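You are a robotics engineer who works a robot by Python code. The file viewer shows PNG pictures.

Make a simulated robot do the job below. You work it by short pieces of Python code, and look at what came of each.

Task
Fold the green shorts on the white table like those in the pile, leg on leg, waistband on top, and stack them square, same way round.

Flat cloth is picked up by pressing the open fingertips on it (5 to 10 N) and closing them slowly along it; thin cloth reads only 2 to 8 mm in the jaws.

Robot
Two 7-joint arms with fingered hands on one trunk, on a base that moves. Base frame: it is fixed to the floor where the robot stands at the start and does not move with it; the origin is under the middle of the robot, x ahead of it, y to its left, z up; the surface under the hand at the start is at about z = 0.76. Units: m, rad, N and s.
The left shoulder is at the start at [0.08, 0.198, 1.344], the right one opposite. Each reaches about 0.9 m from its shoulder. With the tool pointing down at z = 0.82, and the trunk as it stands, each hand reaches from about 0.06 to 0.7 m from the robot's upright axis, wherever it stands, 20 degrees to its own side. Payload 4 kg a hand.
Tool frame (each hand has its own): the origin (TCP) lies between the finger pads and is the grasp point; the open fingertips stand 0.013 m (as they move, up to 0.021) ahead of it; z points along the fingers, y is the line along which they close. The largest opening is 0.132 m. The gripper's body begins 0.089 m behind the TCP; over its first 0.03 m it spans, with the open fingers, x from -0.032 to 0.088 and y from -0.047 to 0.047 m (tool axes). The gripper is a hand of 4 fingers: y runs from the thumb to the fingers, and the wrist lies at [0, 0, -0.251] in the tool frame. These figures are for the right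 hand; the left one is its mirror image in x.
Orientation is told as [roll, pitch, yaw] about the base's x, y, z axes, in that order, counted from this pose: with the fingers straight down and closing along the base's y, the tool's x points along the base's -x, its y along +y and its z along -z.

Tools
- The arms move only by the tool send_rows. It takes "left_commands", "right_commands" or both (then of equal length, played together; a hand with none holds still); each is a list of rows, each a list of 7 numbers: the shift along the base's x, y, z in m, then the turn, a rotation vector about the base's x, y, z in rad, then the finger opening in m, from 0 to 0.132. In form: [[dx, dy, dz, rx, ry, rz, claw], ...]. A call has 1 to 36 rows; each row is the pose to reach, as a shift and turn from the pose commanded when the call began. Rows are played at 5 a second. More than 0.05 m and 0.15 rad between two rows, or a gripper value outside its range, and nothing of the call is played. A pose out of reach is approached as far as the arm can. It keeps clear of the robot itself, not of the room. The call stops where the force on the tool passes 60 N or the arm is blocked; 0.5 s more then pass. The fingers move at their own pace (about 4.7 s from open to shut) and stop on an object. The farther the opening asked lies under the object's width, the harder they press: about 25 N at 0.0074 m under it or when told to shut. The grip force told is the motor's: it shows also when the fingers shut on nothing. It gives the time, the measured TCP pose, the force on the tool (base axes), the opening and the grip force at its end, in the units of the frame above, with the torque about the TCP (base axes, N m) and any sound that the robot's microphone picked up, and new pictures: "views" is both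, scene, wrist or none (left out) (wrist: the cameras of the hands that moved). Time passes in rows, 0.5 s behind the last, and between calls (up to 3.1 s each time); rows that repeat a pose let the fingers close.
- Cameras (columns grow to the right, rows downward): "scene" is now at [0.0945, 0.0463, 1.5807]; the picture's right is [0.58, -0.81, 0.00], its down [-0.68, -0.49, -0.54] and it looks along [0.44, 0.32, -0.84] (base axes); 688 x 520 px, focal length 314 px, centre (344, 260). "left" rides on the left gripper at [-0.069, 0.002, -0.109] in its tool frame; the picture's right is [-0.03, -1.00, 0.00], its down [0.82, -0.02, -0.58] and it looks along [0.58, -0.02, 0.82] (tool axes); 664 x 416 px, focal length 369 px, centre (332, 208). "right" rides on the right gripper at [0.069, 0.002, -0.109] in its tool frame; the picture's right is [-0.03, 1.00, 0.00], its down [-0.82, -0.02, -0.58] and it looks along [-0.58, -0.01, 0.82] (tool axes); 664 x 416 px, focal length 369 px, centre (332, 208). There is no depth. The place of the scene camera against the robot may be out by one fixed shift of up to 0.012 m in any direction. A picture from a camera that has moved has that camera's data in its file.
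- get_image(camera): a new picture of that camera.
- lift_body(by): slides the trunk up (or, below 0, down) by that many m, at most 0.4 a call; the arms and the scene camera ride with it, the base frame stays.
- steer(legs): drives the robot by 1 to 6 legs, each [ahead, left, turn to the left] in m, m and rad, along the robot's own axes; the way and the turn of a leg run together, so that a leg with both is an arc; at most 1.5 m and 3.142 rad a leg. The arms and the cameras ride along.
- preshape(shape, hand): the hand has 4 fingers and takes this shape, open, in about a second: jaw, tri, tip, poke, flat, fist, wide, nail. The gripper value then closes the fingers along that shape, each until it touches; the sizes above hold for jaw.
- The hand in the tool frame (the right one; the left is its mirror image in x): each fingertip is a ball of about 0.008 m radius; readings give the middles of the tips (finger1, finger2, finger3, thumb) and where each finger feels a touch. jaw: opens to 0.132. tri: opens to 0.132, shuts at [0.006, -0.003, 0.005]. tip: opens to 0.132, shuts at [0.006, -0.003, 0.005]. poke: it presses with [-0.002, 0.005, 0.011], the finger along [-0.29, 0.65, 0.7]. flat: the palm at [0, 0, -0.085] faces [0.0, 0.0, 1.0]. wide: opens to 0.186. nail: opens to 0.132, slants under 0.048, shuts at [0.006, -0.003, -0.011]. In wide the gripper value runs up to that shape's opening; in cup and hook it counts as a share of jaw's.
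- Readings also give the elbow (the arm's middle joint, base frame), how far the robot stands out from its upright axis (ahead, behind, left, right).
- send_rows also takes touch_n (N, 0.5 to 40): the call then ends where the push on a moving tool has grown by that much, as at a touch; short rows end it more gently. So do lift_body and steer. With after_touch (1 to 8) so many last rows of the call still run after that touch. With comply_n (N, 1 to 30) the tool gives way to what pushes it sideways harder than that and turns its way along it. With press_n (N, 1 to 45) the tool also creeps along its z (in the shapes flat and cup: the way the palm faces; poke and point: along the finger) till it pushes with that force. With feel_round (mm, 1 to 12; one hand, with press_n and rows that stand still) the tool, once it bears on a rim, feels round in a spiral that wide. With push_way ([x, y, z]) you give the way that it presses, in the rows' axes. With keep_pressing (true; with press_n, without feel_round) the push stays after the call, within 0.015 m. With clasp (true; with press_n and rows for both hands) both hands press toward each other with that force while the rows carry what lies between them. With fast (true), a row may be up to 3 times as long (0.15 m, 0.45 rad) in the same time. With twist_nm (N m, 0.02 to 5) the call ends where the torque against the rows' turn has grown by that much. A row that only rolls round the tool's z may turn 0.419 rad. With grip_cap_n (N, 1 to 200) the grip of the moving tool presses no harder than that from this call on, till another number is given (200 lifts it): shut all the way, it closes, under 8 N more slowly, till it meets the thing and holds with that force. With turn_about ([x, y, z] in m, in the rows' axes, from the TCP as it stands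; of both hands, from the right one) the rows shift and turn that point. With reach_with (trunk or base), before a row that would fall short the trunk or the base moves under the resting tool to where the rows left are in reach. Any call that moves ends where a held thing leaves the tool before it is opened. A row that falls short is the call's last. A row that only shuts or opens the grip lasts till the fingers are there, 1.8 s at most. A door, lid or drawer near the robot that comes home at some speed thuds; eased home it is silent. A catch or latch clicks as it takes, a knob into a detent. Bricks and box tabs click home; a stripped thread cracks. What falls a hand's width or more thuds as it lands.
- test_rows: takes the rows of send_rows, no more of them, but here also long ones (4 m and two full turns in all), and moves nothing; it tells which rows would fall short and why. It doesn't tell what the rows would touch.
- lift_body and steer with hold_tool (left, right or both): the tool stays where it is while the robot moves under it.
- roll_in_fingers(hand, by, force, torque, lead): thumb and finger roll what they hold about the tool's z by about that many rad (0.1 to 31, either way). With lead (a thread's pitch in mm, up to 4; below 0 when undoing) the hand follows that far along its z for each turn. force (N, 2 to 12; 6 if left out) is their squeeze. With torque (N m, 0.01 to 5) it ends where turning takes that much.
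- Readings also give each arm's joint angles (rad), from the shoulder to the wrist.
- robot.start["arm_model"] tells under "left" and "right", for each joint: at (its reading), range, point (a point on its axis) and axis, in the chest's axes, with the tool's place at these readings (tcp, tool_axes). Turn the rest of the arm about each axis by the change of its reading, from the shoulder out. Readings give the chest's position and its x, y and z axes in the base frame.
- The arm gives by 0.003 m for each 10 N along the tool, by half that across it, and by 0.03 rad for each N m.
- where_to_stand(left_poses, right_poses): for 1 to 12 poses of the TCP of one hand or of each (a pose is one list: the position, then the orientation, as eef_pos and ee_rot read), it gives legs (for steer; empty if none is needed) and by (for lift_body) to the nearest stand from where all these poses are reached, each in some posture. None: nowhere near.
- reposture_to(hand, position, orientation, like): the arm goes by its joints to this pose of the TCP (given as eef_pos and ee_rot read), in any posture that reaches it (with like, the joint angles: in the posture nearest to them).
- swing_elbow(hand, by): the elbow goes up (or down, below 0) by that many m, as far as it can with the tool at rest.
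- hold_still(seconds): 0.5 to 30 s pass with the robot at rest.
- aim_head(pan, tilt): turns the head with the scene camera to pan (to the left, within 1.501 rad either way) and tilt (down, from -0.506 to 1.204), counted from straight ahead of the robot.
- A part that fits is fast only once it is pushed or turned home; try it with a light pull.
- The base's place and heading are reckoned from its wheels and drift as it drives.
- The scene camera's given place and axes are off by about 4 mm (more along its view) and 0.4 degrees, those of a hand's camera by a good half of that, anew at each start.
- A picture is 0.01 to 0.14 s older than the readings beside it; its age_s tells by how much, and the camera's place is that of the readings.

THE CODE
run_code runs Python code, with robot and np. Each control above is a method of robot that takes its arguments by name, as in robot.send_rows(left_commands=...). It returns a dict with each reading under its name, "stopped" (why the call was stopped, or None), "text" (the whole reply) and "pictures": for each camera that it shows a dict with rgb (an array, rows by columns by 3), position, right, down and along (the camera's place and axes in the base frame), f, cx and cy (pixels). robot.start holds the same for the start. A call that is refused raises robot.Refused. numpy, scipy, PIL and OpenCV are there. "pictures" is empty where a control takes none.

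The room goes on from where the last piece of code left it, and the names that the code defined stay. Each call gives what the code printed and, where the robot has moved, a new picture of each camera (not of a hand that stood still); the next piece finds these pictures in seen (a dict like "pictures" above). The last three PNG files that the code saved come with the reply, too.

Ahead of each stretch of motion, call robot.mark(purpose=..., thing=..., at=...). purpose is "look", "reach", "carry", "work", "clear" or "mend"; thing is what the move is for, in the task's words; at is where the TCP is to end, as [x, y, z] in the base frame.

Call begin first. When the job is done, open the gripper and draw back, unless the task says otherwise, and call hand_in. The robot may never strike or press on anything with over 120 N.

Request:
begin()

```text
The code runs in /workdir/runs/start0.
time_s: 0.0
left_eef_pos: [0.4118, 0.438, 0.9919]
left_ee_rot: [0.002, 0.0, 0.0]
left_ft_force: [0.0, 0.0, 0.0]
left_wrist_torque: [0.0, 0.0, 0.0]
left_grip_width: 0.1318
left_grip_force: 0.2
left_shape: jaw
left_fingertips: [[-0.0178, 0.0741, 0.0058], [0.0175, 0.073, 0.0043], [0.018, -0.0743, 0.0045], [-0.0181, -0.0742, 0.0049]]
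left_joint angles: [0.627, -0.335, 1.518, 0.799, 1.075, -2.616, 2.021]
left_elbow: [0.172, 0.264, 1.155]
right_eef_pos: [0.3177, -0.015, 0.9923]
right_ee_rot: [-0.002, 0.002, 0.0]
right_ft_force: [0.0, 0.0, 0.0]
right_wrist_torque: [0.0, 0.0, 0.0]
right_grip_width: 0.1318
right_grip_force: 0.0
right_shape: jaw
right_fingertips: [[0.0177, 0.0743, 0.0048], [-0.018, 0.0734, 0.0053], [-0.018, -0.0742, 0.0053], [0.0182, -0.0735, 0.0054]]
right_joint angles: [-0.656, -0.855, 1.585, 1.33, 1.847, 2.861, 0.932]
right_elbow: [0.09, -0.19, 1.133]
trunk travel left (down, up): [-0.753, 0.087]
robot x, y, heading: [-0.0008, -0.0021, -0.001]
stands out: [0.51, 0.28, 0.52, 0.36]
chest position: [0.0016, 0.0011, 1.3439]
chest axes: [[1.0, 0.0, -0.0012], [0.0, 1.0, -0.0008], [0.0012, 0.0008, 1.0]]
head pan, tilt: [0.623, 0.997]
at 0 s; pictures: scene, right, left
```

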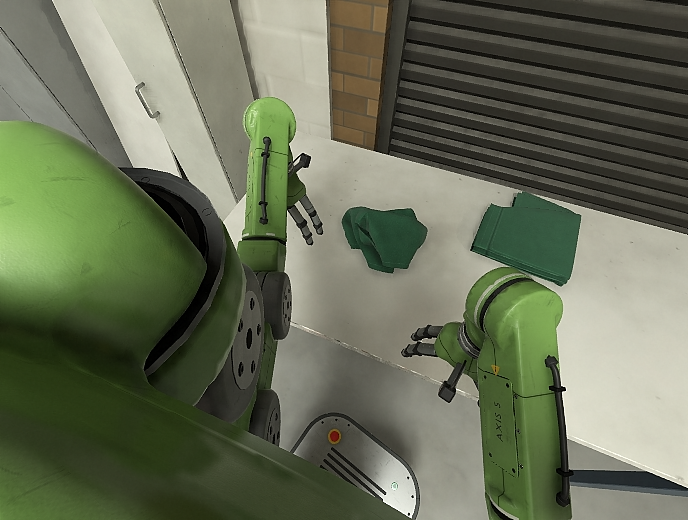

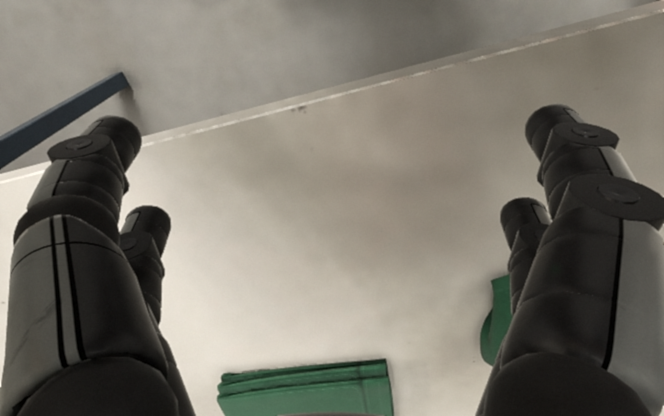

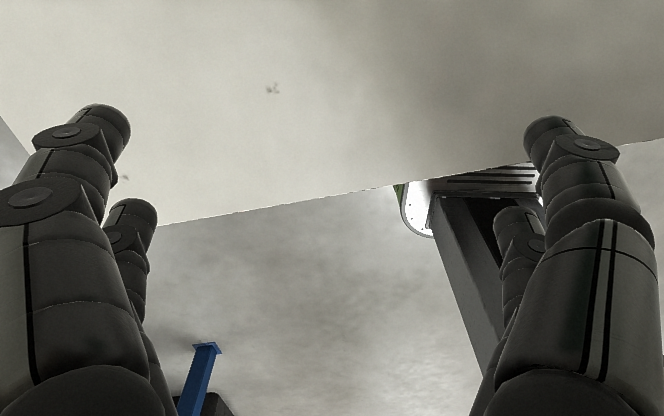

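```python
from PIL import Image
import cv2, json
print(robot.start.keys())
s=robot.start['pictures']['scene']
print({k:v for k,v in s.items() if k!='rgb'})
for c in ['left','right']:
    print({k:v for k,v in robot.start['pictures'][c].items() if k!='rgb'})
def crop(p,box,sc,name):
    im=Image.fromarray(p['rgb'].astype(np.uint8)).crop(box)
    im=im.resize((im.width*sc,im.height*sc),Image.LANCZOS); im.save(name)
crop(s,(320,170,600,310),5,'a.png')
def ray(p,u,v):
    return np.array(p['along'])+np.array(p['right'])*(u-p['cx'])/p['f']+np.array(p['down'])*(v-p['cy'])/p['f']
def bp(p,u,v,z=0.76):
    d=ray(p,u,v);o=np.array(p['position']);return o+d*(z-o[2])/d[2]
def proj(p,X):
    d=np.array(X)-np.array(p['position']);w=d@np.array(p['along'])
    return np.array([p['cx']+p['f']*(d@np.array(p['right']))/w,p['cy']+p['f']*(d@np.array(p['down']))/w])
def ortho(p,x0,x1,y0,y1,z=0.76,res=0.001,name=None,grid=0.05,gain=1.0):
    xs=np.arange(x1,x0,-res);ys=np.arange(y1,y0,-res)
    Y,X=np.meshgrid(ys,xs)
    P=np.stack([X,Y,np.full_like(X,z)],-1)-np.array(p['position'])
    w=P@np.array(p['along'])
    u=p['cx']+p['f']*(P@np.array(p['right']))/w;v=p['cy']+p['f']*(P@np.array(p['down']))/w
    u[w<=0]=-10
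    im=cv2.remap(p['rgb'].astype(np.uint8),u.astype(np.float32),v.astype(np.float32),cv2.INTER_CUBIC)
    im=np.clip(im*gain,0,255).astype(np.uint8)
    if name:
        o=im.copy()
        if grid:
            for gx in np.arange(np.ceil(x0/grid)*grid,x1,grid):
                r=int(round((x1-gx)/res));cv2.line(o,(0,r),(12,r),(255,0,0),1);cv2.putText(o,'%.2f'%gx,(14,r+4),0,0.4,(255,0,0),1)
                for gy in np.arange(np.ceil(y0/grid)*grid,y1,grid):
                    c=int(round((y1-gy)/res));cv2.circle(o,(c,r),1,(255,0,0),-1)
            for gy in np.arange(np.ceil(y0/grid)*grid,y1,grid):
                c=int(round((y1-gy)/res));cv2.line(o,(c,0),(c,12),(255,0,0),1);cv2.putText(o,'%.2f'%gy,(c-15,24),0,0.4,(255,0,0),1)
        Image.fromarray(o).save(name)
    return im
ortho(s,0.1,1.0,-0.5,0.8,name='b.png')
print(robot.start['arm_model'])
```

```text
dict_keys(['stopped', 'text', 'time_s', 'left_eef_pos', 'left_ee_rot', 'left_ft_force', 'left_wrist_torque', 'left_grip_width', 'left_grip_force', 'left_shape', 'left_fingertips', 'left_joint angles', 'left_elbow', 'right_eef_pos', 'right_ee_rot', 'right_ft_force', 'right_wrist_torque', 'right_grip_width', 'right_grip_force', 'right_shape', 'right_fingertips', 'right_joint angles', 'right_elbow', 'trunk travel left (down, up)', 'robot x, y, heading', 'stands out', 'chest position', 'chest axes', 'head pan, tilt', 'pictures', 'arm_model'])
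{'position': array([0.0945, 0.0463, 1.5807]), 'right': array([ 0.5831, -0.8124,  0.    ]), 'down': array([-0.6826, -0.4899, -0.5423]), 'along': array([ 0.4405,  0.3162, -0.8402]), 'f': 314.3, 'cx': 344.0, 'cy': 260.0, 'age_s': 0.032}
{'position': array([0.4812, 0.4396, 1.1012]), 'right': array([ 0.0263, -0.9997, -0.0024]), 'down': array([-0.8159, -0.0228,  0.5778]), 'along': array([-0.5776, -0.0132, -0.8161]), 'f': 369.4, 'cx': 332.0, 'cy': 208.0, 'age_s': 0.039}
{'position': array([ 0.2482, -0.0128,  1.101 ]), 'right': array([2.390e-02, 9.997e-01, 1.000e-04]), 'down': array([ 0.8167, -0.0196,  0.5767]), 'along': array([ 0.5765, -0.0137, -0.8169]), 'f': 369.4, 'cx': 332.0, 'cy': 208.0, 'age_s': 0.049}
{'left': {'at': [0.62657, -0.33563, 1.51861, 0.79901, 1.07565, -2.61538, 2.02022], 'range': [[-1.8675, 1.8675], [-1.15192, 2.16421], [-0.45379, 1.65806], [0.03491, 2.56563], [-2.86234, 2.86234], [-2.86234, 2.86234], [-3.00197, 3.00197]], 'point': [[0.0782, 0.1963, 0.1004], [0.0784, 0.1964, 0.0004], [0.0338, 0.1641, -0.1583], [0.1708, 0.2633, -0.1882], [0.2549, 0.3242, -0.182], [0.4089, 0.4357, -0.0988], [0.409, 0.4359, -0.1688]], 'axis': [[-0.0012, -0.0008, 1.0], [0.5864, -0.81, 0.0], [0.5864, -0.81, 0.0], [0.5864, -0.81, 0.0], [-0.742, -0.5372, -0.4011], [-0.3775, -0.7811, 0.4974], [-0.0019, -0.0026, 1.0]], 'slides': [False, False, False, False, False, False, False], 'tcp': [0.4094, 0.4363, -0.3501], 'tool_axes': [[-1.0, 0.0004, -0.0019], [0.0004, 1.0, 0.0026], [0.0019, 0.0026, -1.0]]}, 'right': {'at': [-0.65555, -0.85504, 1.58424, 1.33064, 1.84656, 2.8599, 0.93148], 'range': [[-1.8675, 1.8675], [-1.15192, 2.16421], [-0.45379, 1.65806], [0.03491, 2.56563], [-2.86234, 2.86234], [-2.86234, 2.86234], [-3.00197, 3.00197]], 'point': [[0.0782, -0.1987, 0.1001], [0.0784, -0.1986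, 0.0001], [-0.022, -0.2758, -0.1103], [0.0882, -0.1911, -0.2113], [0.1699, -0.1283, -0.1971], [0.315, -0.0167, -0.0993], [0.3151, -0.0167, -0.1693]], 'axis': [[0.0012, 0.0008, -1.0], [0.6095, -0.7928, 0.0001], [0.6095, -0.7928, 0.0001], [0.6095, -0.7928, 0.0001], [0.6992, 0.5377, 0.4712], [0.5173, 0.6951, -0.4992], [0.0014, 0.0003, -1.0]], 'slides': [False, False, False, False, False, False, False], 'tcp': [0.3153, -0.0166, -0.3507], 'tool_axes': [[-1.0, -0.0001, -0.0014], [0.0, 1.0, 0.0003], [0.0014, 0.0003, -1.0]]}}
at 0 s; pictures: a.png, b.png
```

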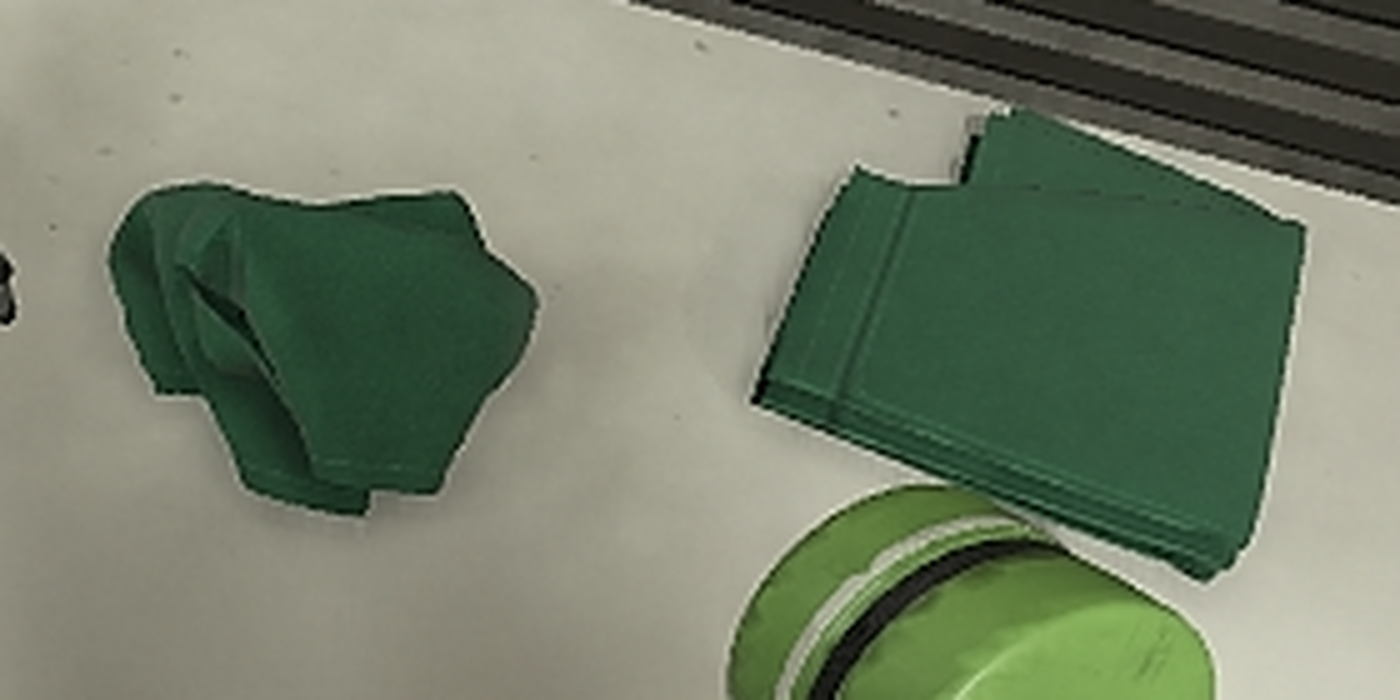

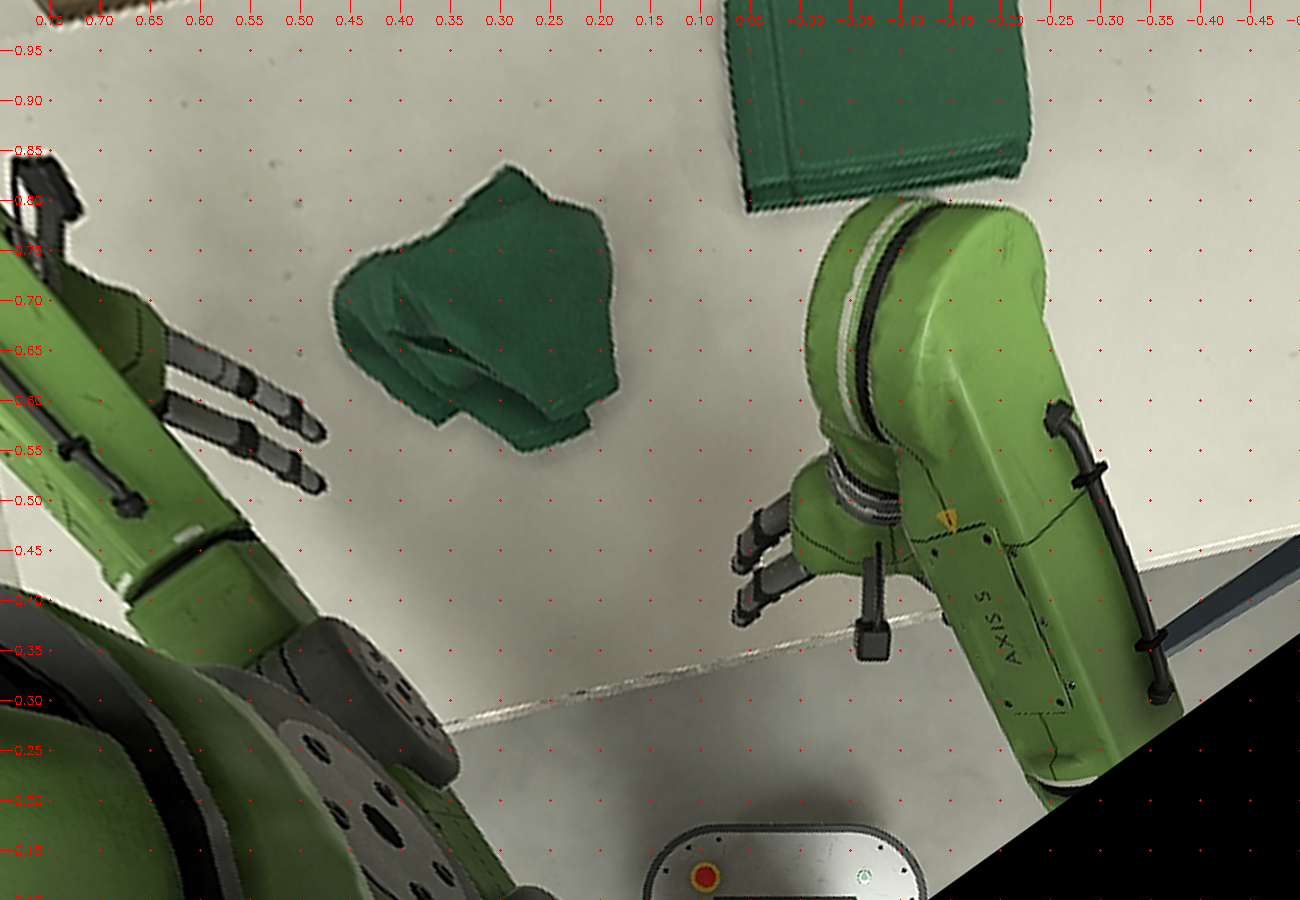

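```python
ortho(s,0.1,1.4,-0.8,1.0,res=0.0015,name='b.png',grid=0.1)
ims=[robot.get_image(camera='scene') for i in range(8)]
print(ims[0].keys())
print(ims[0]['text'])
def avg(cam='scene',n=6):
    ps=[robot.get_image(camera=cam)['pictures'][cam] for i in range(n)]
    p=dict(ps[-1]);p['rgb']=np.mean([q['rgb'].astype(float) for q in ps],0);return p
S0=avg()
def enh(p,box,sc,name,lo=0,hi=130):
    a=p['rgb'].astype(np.float32)[box[1]:box[3],box[0]:box[2]]
    a=cv2.resize(a,None,fx=sc,fy=sc,interpolation=cv2.INTER_CUBIC)
    a=np.clip((a-lo)/(hi-lo),0,1)*255
    Image.fromarray(a.astype(np.uint8)).save(name)
enh(S0,(330,195,440,285),11,'a.png')
enh(S0,(460,180,595,295),9,'c.png')
```

```text
dict_keys(['stopped', 'text', 'taken', 'pictures'])
taken
at 0 s; pictures: b.png, a.png, c.png
```

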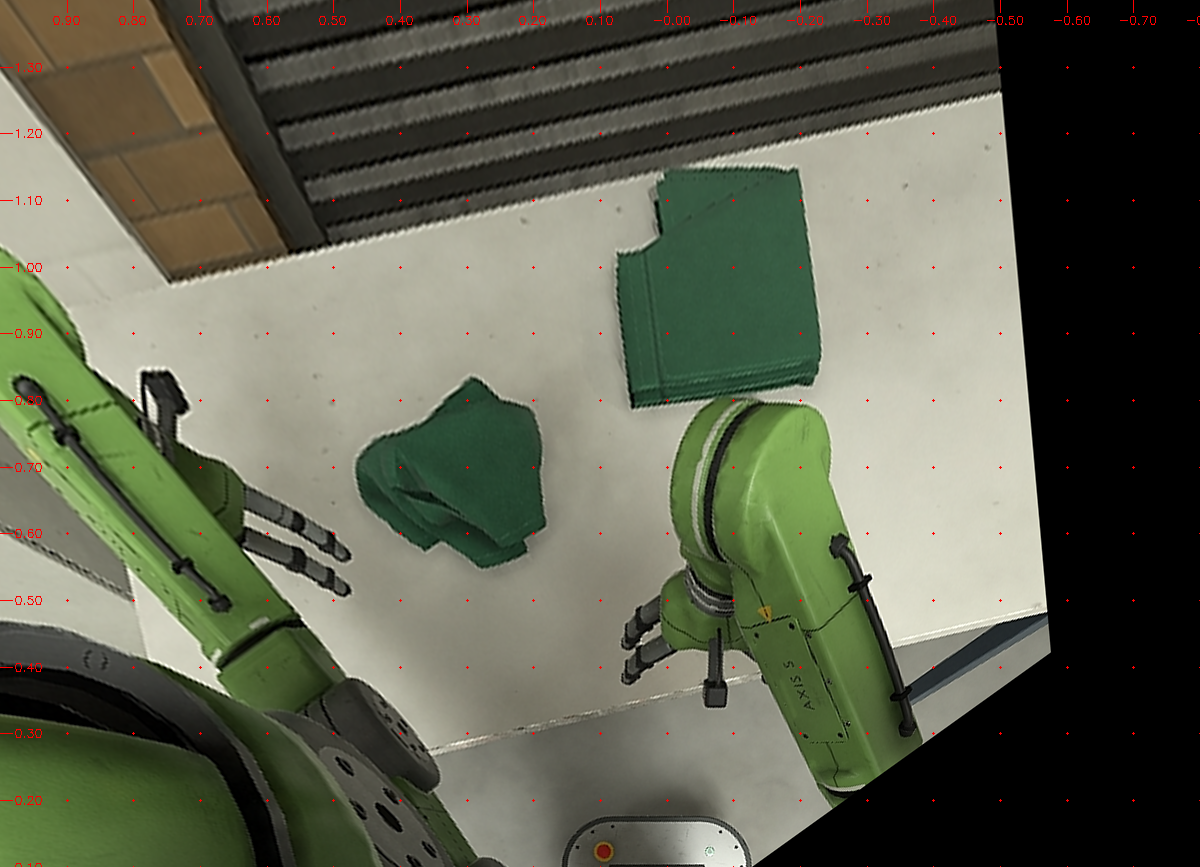

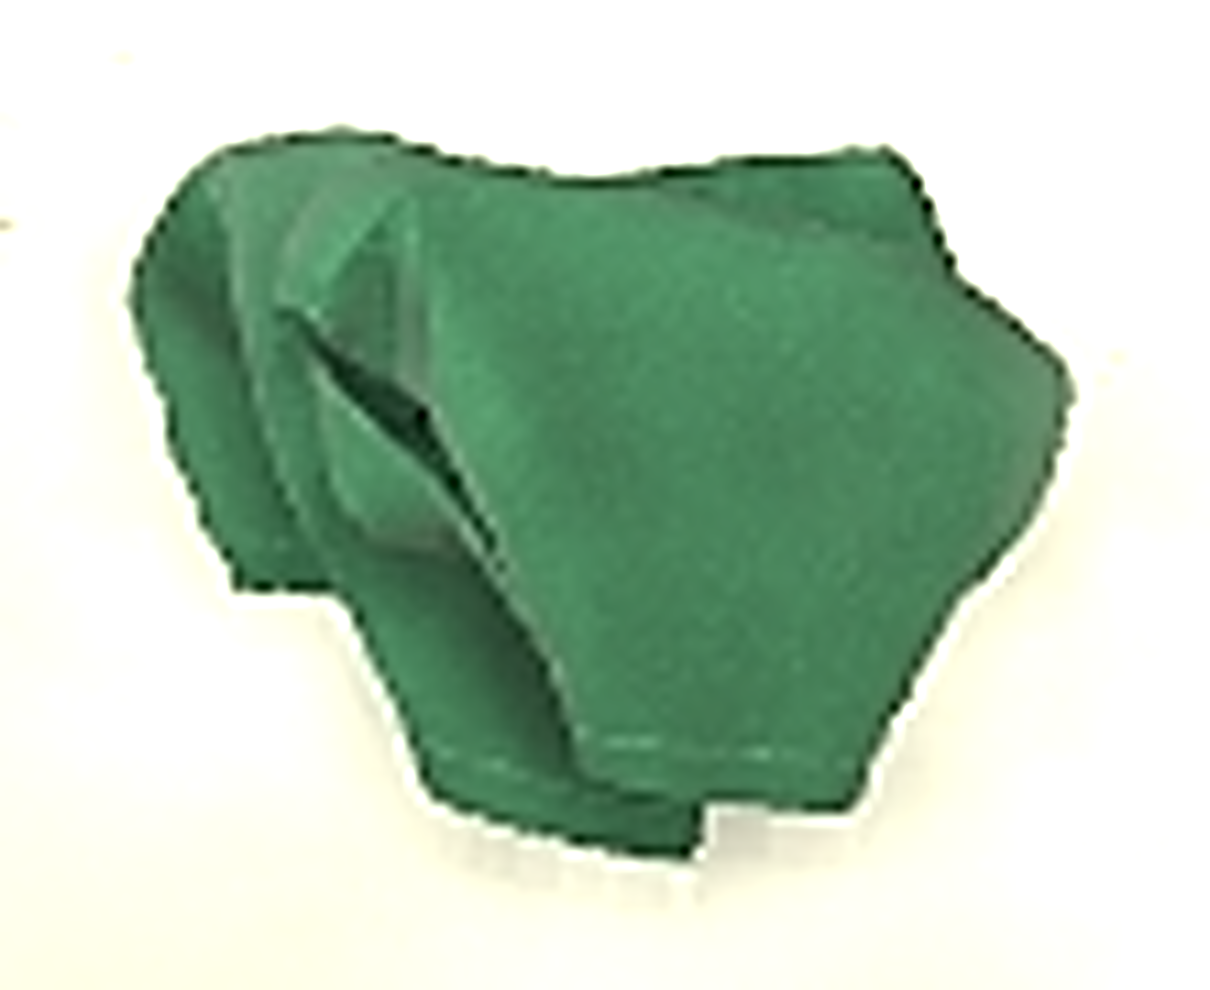

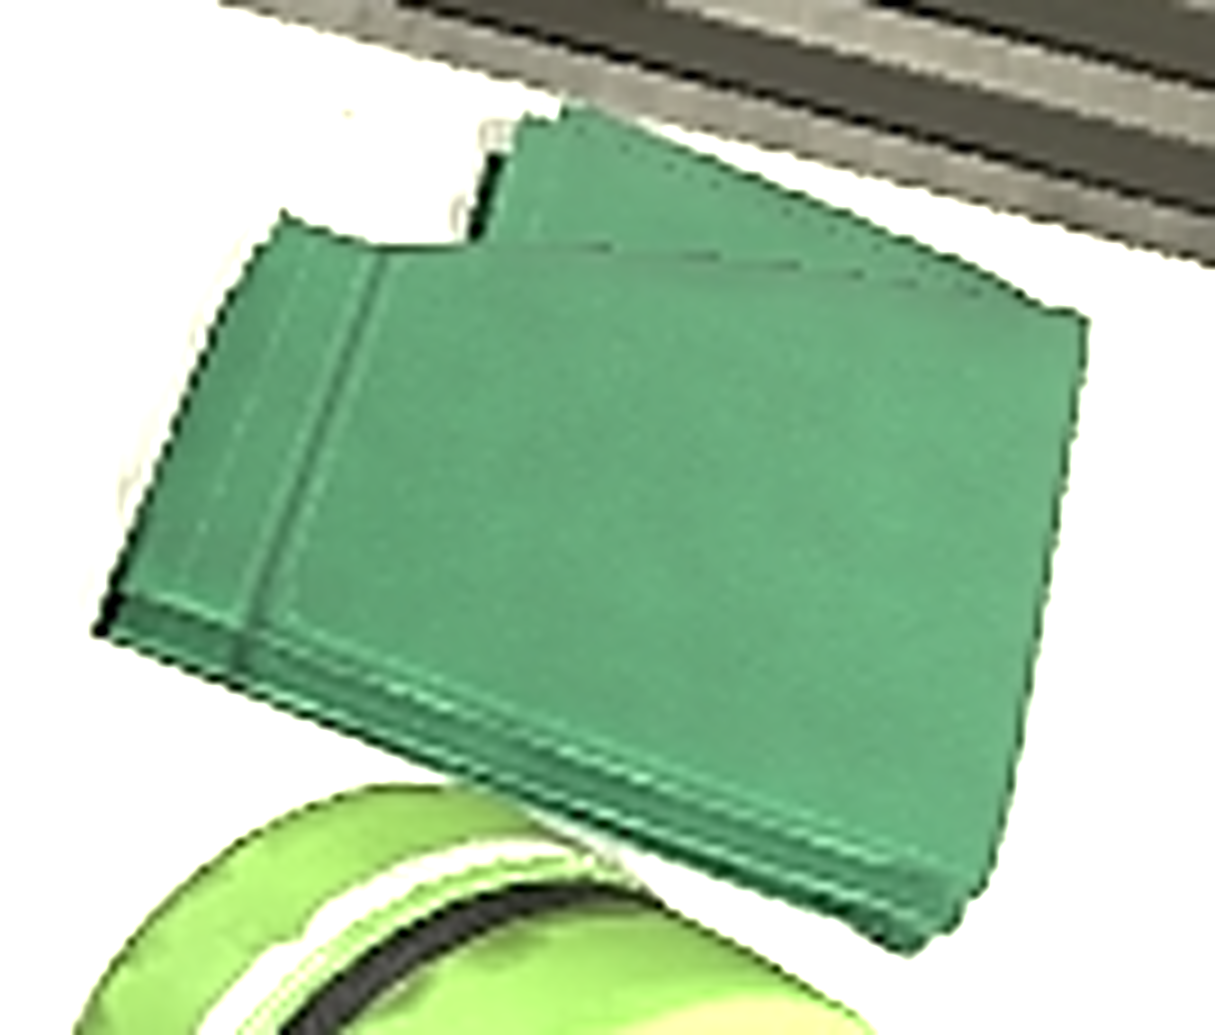

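```python
L0=avg('left');R0=avg('right')
enh(L0,(370,140,600,416),4,'a.png',0,200)
enh(R0,(200,250,540,416),4,'b.png',0,180)
for uv in [(440,200),(430,195),(540,200),(520,200),(480,380),(500,340),(402,220),(420,238)]:
    print(uv,[bp(L0,*uv,z).round(3) for z in (0.2,0.3,0.4)])
for uv in [(335,437),(330,413),(385,447),(418,500),(295,450)]:
    print(uv,[bp(S0,*uv,z).round(3) for z in (0.2,0.3,0.4)])
def tri(pp):
    A=np.zeros((3,3));b=np.zeros(3)
    for p,u,v in pp:
        d=ray(p,u,v);d/=np.linalg.norm(d);M=np.eye(3)-np.outer(d,d);A+=M;b+=M@np.array(p['position'])
    X=np.linalg.solve(A,b)
    return X,[ (proj(p,X)-[u,v]).round(1) for p,u,v in pp]
```

```text
(440, 200) [array([-0.119,  0.108,  0.2  ]), array([-0.052,  0.145,  0.3  ]), array([0.014, 0.182, 0.4  ])]
(430, 195) [array([-0.102,  0.141,  0.2  ]), array([-0.037,  0.174,  0.3  ]), array([0.027, 0.207, 0.4  ])]
(540, 200) [array([-0.111, -0.185,  0.2  ]), array([-0.045, -0.116,  0.3  ]), array([ 0.021, -0.047,  0.4  ])]
(520, 200) [array([-0.112, -0.127,  0.2  ]), array([-0.046, -0.064,  0.3  ]), array([ 0.019, -0.001,  0.4  ])]
(480, 380) [array([-1.076, -0.258,  0.2  ]), array([-0.903, -0.181,  0.3  ]), array([-0.73 , -0.103,  0.4  ])]
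(500, 340) [array([-0.784, -0.263,  0.2  ]), array([-0.643, -0.185,  0.3  ]), array([-0.503, -0.107,  0.4  ])]
(402, 220) [array([-0.196,  0.21 ,  0.2  ]), array([-0.12 ,  0.235,  0.3  ]), array([-0.045,  0.261,  0.4  ])]
(420, 238) [array([-0.265,  0.143,  0.2  ]), array([-0.182,  0.176,  0.3  ]), array([-0.1  ,  0.209,  0.4  ])]
(335, 437) [array([0.142, 0.123, 0.2  ]), array([0.139, 0.117, 0.3  ]), array([0.135, 0.112, 0.4  ])]
(330, 413) [array([0.197, 0.189, 0.2  ]), array([0.19 , 0.178, 0.3  ]), array([0.182, 0.168, 0.4  ])]
(385, 447) [array([ 0.226, -0.05 ,  0.2  ]), array([ 0.216, -0.043,  0.3  ]), array([ 0.207, -0.036,  0.4  ])]
(418, 500) [array([ 0.157, -0.228,  0.2  ]), array([ 0.152, -0.208,  0.3  ]), array([ 0.148, -0.188,  0.4  ])]
(295, 450) [array([0.02, 0.22, 0.2 ]), array([0.025, 0.207, 0.3  ]), array([0.031, 0.195, 0.4  ])]
at 0 s; pictures: a.png, b.png
```

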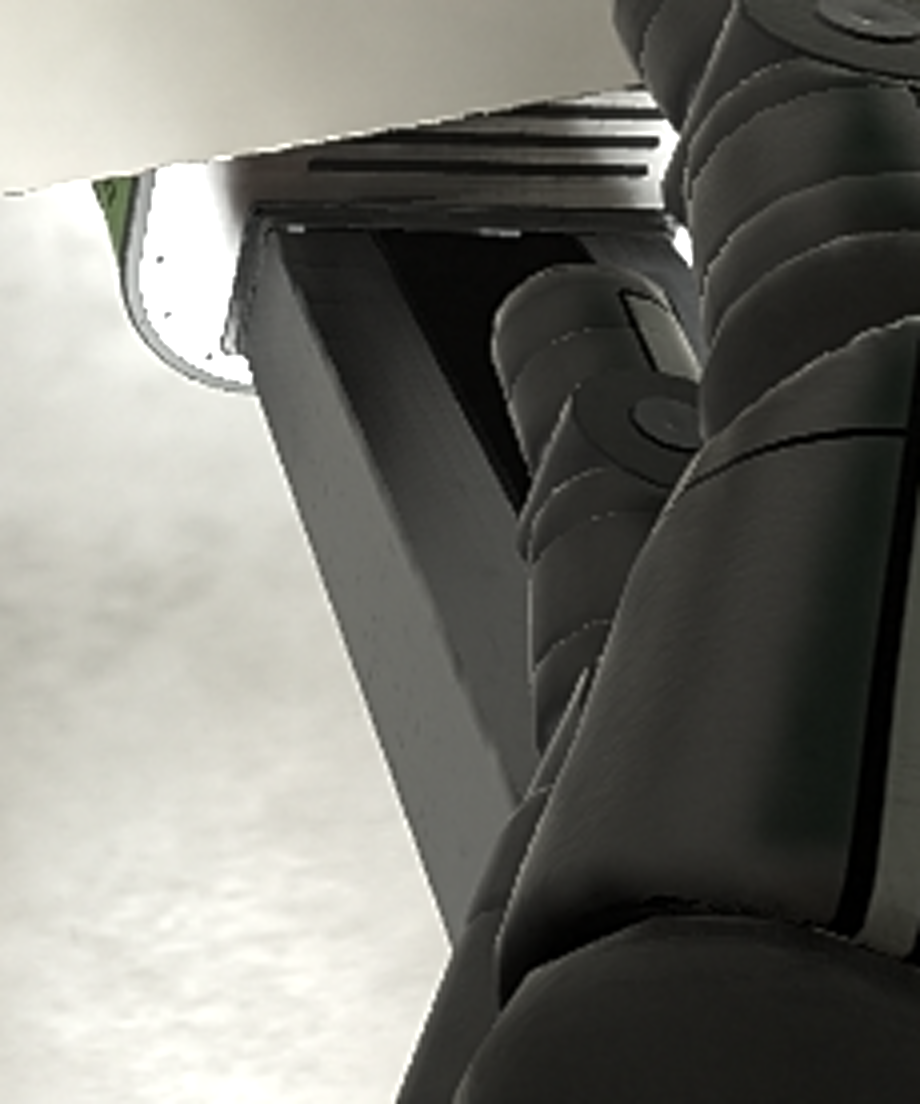

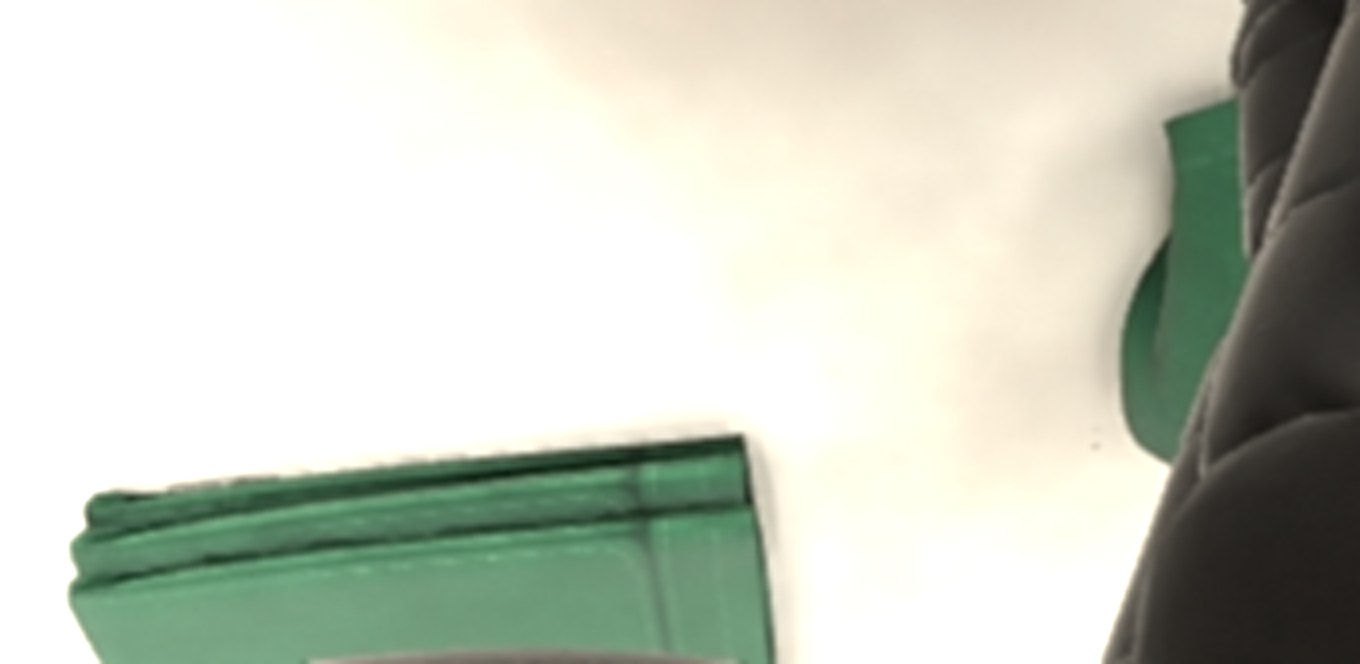

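```python
print(tri([(S0,472.6,245.3),(R0,387.5,376.3)]))
print(tri([(S0,470.2,249.5),(R0,385.2,358.7)]))
print(tri([(S0,330+855/11-.5,195+808/11-.5),(R0,200+1166/4-.5,250+121/4-.5)]))
from scipy.spatial.transform import Rotation as Rot
from scipy.optimize import least_squares
AM=robot.start['arm_model']
def fk(hand,q,allp=False):
    m=AM[hand];R=np.eye(3);t=np.zeros(3);pts=[]
    for i in range(7):
        ax=np.array(m['axis'][i]);ax=ax/np.linalg.norm(ax);p=np.array(m['point'][i])
        pts.append(R@p+t)
        Ri=Rot.from_rotvec(ax*(q[i]-m['at'][i])).as_matrix()
        t=R@(p-Ri@p)+t;R=R@Ri
    P=R@np.array(m['tcp'])+t;O=R@np.array(m['tool_axes']).T
    return (P,O,np.array(pts)) if allp else (P,O)
R0T=np.diag([-1.,1,-1])
def rpy2R(r): return Rot.from_euler('xyz',r).as_matrix()@R0T
def R2rpy(R): return Rot.from_matrix(R@R0T).as_euler('xyz')
for h in ['left','right']:
    P,O=fk(h,robot.start[h+'_joint angles']);print(P+robot.start['chest position'],R2rpy(O))
# table edges
for uv in [(296,322),(350,346),(400,368),(600,452),(680,487),(333,140),(450,171),(600,211),(685,234),(224,222),(245,196)]:
    print(uv,bp(S0,*uv).round(3))
ortho(S0,0.7,1.15,-0.3,0.15,z=0.80,res=0.0005,name='a.png',gain=1.8)
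```

```text
(array([0.78176488, 0.05568723, 0.79156459]), [array([-1.1, -0.2]), array([-1.9,  0.7])])
(array([0.79269382, 0.0563296 , 0.75567522]), [array([-1.3, -0.2]), array([-2.2,  0.9])])
(array([0.60837895, 0.18284558, 0.76387525]), [array([-1.2,  0.4]), array([-2.,  2.])])
[0.41077021 0.43778208 0.99377183] [ 0.00332075 -0.00107664  0.00075886]
[ 0.31665161 -0.0151078   0.99335197] [ 0.00127364 -0.00052506 -0.00036278]
(296, 322) [0.282 0.344 0.76 ]
(350, 346) [0.314 0.185 0.76 ]
(400, 368) [0.342 0.049 0.76 ]
(600, 452) [ 0.444 -0.405  0.76 ]
(680, 487) [ 0.475 -0.557  0.76 ]
(333, 140) [0.977 0.735 0.76 ]
(450, 171) [1.087 0.263 0.76 ]
(600, 211) [ 1.204 -0.246  0.76 ]
(685, 234) [ 1.26  -0.495  0.76 ]
(224, 222) [0.413 0.773 0.76 ]
(245, 196) [0.54  0.802 0.76 ]
at 0 s; pictures: a.png
```

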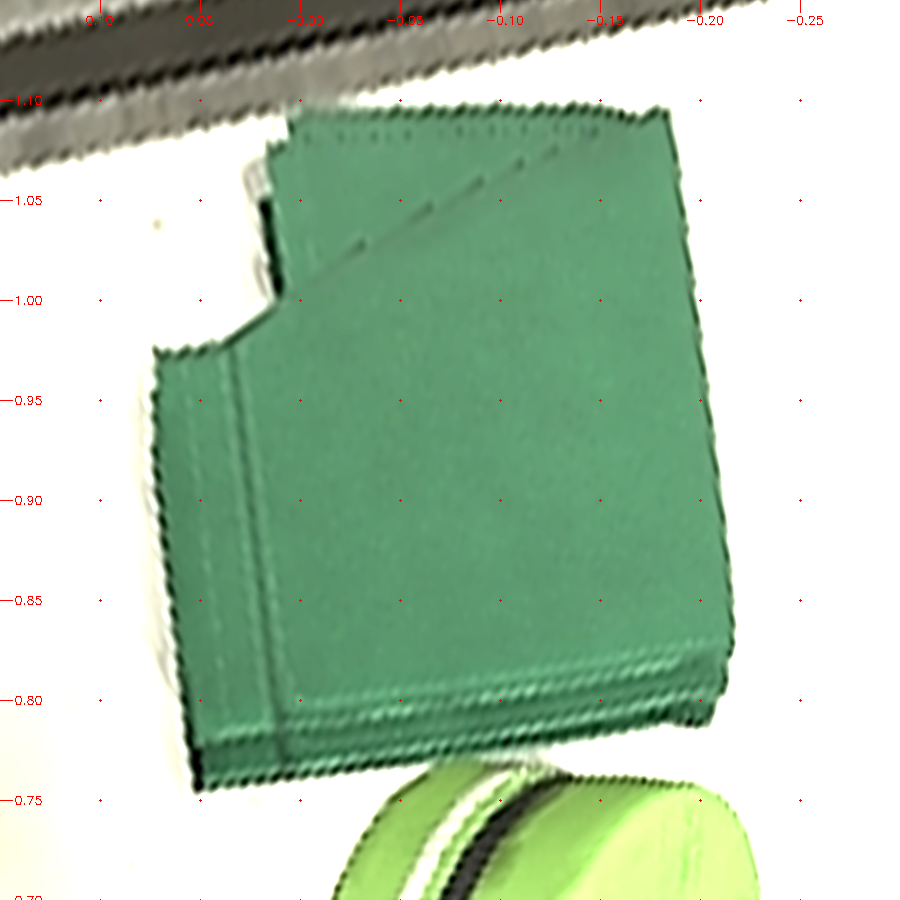

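```python
robot.mark(purpose='reach',thing='green shorts',at=[0.47,0.28,0.99])
r=robot.steer(legs=[[0.18,0.203,0.224]])
print(r['text'])
r=robot.aim_head(pan=0.0,tilt=1.1)
print(r['text'])
```

```text
time_s: 2.5
left_eef_pos: [0.4674, 0.7378, 0.9906]
left_ee_rot: [-0.002, 0.003, 0.215]
left_ft_force: [0.7, 0.8, 2.7]
left_wrist_torque: [-0.16, 0.03, 0.24]
left_grip_width: 0.1318
left_grip_force: 0.1
left_shape: jaw
left_fingertips: [[-0.0178, 0.0741, 0.0058], [0.0175, 0.073, 0.0043], [0.018, -0.0743, 0.0045], [-0.0181, -0.0742, 0.0049]]
left_joint angles: [0.627, -0.332, 1.518, 0.794, 1.077, -2.616, 2.021]
left_elbow: [0.27, 0.516, 1.156]
right_eef_pos: [0.4715, 0.2751, 0.9917]
right_ee_rot: [-0.003, 0.004, 0.215]
right_ft_force: [-2.2, 0.0, -0.3]
right_wrist_torque: [0.04, -0.41, 0.03]
right_grip_width: 0.1318
right_grip_force: 0.1
right_shape: jaw
right_fingertips: [[0.0177, 0.0743, 0.0048], [-0.018, 0.0734, 0.0053], [-0.018, -0.0742, 0.0053], [0.0182, -0.0735, 0.0054]]
right_joint angles: [-0.656, -0.853, 1.585, 1.326, 1.845, 2.861, 0.932]
right_elbow: [0.285, 0.054, 1.133]
trunk travel left (down, up): [-0.753, 0.087]
robot x, y, heading: [0.1548, 0.2194, 0.216]
stands out: [0.51, 0.28, 0.52, 0.36]
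chest position: [0.1595, 0.224, 1.3439]
chest axes: [[0.9771, 0.2126, -0.0024], [-0.2126, 0.9771, -0.0023], [0.0018, 0.0028, 1.0]]
head pan, tilt: [0.623, 0.997]
time_s: 3.9
left_eef_pos: [0.4667, 0.7362, 0.9918]
left_ee_rot: [0.0, 0.002, 0.213]
left_ft_force: [0.3, 2.5, 0.5]
left_wrist_torque: [-0.5, -0.02, 0.22]
left_grip_width: 0.1318
left_grip_force: 0.0
left_shape: jaw
left_fingertips: [[-0.0178, 0.0741, 0.0058], [0.0175, 0.073, 0.0043], [0.018, -0.0743, 0.0045], [-0.0181, -0.0742, 0.0049]]
left_joint angles: [0.627, -0.332, 1.518, 0.796, 1.077, -2.616, 2.021]
left_elbow: [0.27, 0.516, 1.156]
right_eef_pos: [0.4709, 0.2736, 0.9918]
right_ee_rot: [-0.002, 0.002, 0.215]
right_ft_force: [-0.5, 0.0, 0.0]
right_wrist_torque: [0.0, -0.07, 0.11]
right_grip_width: 0.1318
right_grip_force: 0.0
right_shape: jaw
right_fingertips: [[0.0177, 0.0743, 0.0048], [-0.018, 0.0734, 0.0053], [-0.018, -0.0742, 0.0053], [0.0182, -0.0735, 0.0054]]
right_joint angles: [-0.656, -0.852, 1.583, 1.326, 1.847, 2.861, 0.932]
right_elbow: [0.285, 0.054, 1.133]
trunk travel left (down, up): [-0.753, 0.087]
robot x, y, heading: [0.1548, 0.2193, 0.216]
stands out: [0.51, 0.28, 0.52, 0.36]
chest position: [0.1586, 0.2219, 1.3439]
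chest axes: [[0.9772, 0.2125, -0.0014], [-0.2125, 0.9772, -0.0009], [0.0011, 0.0012, 1.0]]
head pan, tilt: [0.0, 1.1]
at 4 s; pictures: scene, right, left
```

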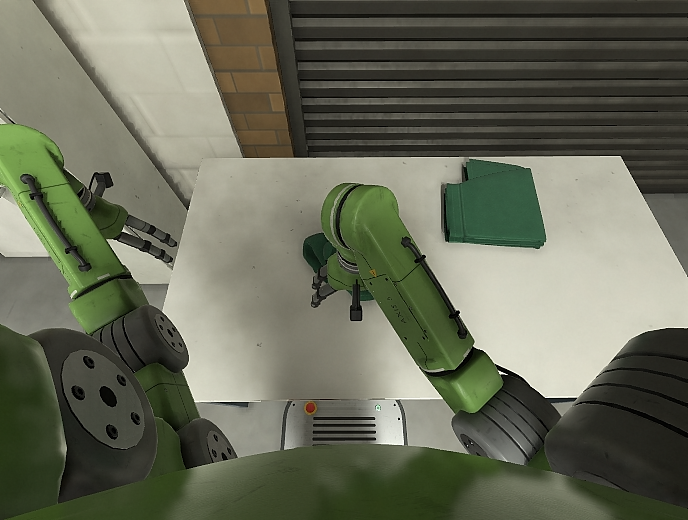

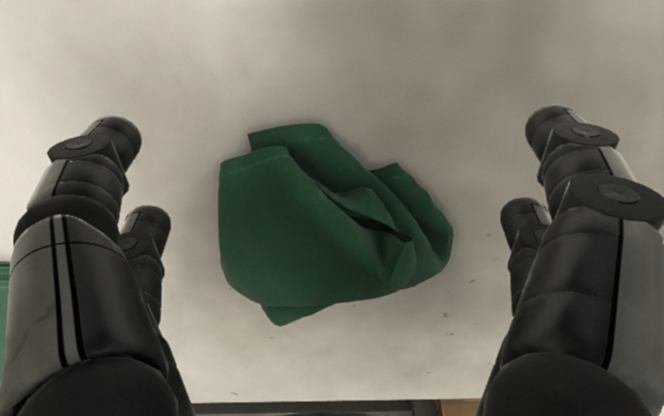

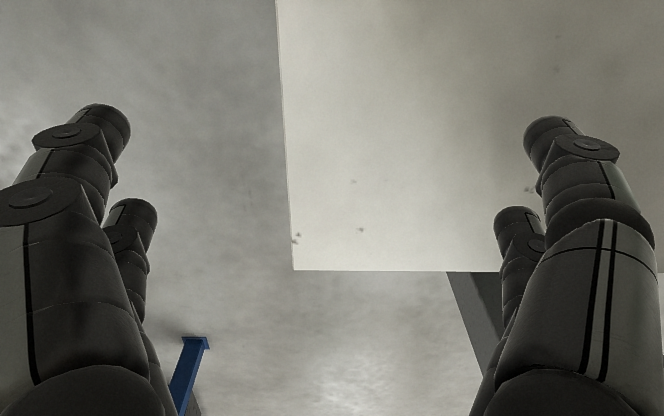

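```python
S1=avg();R1=avg('right',10)
def enh2(p,box,sc,name,lo=10,hi=110,rot=False,gray=False):
    a=p['rgb'].astype(np.float32)[box[1]:box[3],box[0]:box[2]]
    a=cv2.resize(a,None,fx=sc,fy=sc,interpolation=cv2.INTER_CUBIC)
    if gray: a=a[...,1]
    a=np.clip((a-lo)/(hi-lo),0,1)*255
    if rot: a=a[::-1,::-1]
    Image.fromarray(a.astype(np.uint8)).save(name)
enh2(R1,(205,110,465,335),5,'a.png',rot=True,hi=100)
enh2(R1,(205,110,465,335),5,'b.png',rot=True,lo=25,hi=85,gray=True)
enh2(S1,(430,150,560,260),9,'c.png',lo=10,hi=130)
```

```text
at 4 s; pictures: a.png, b.png, c.png
```

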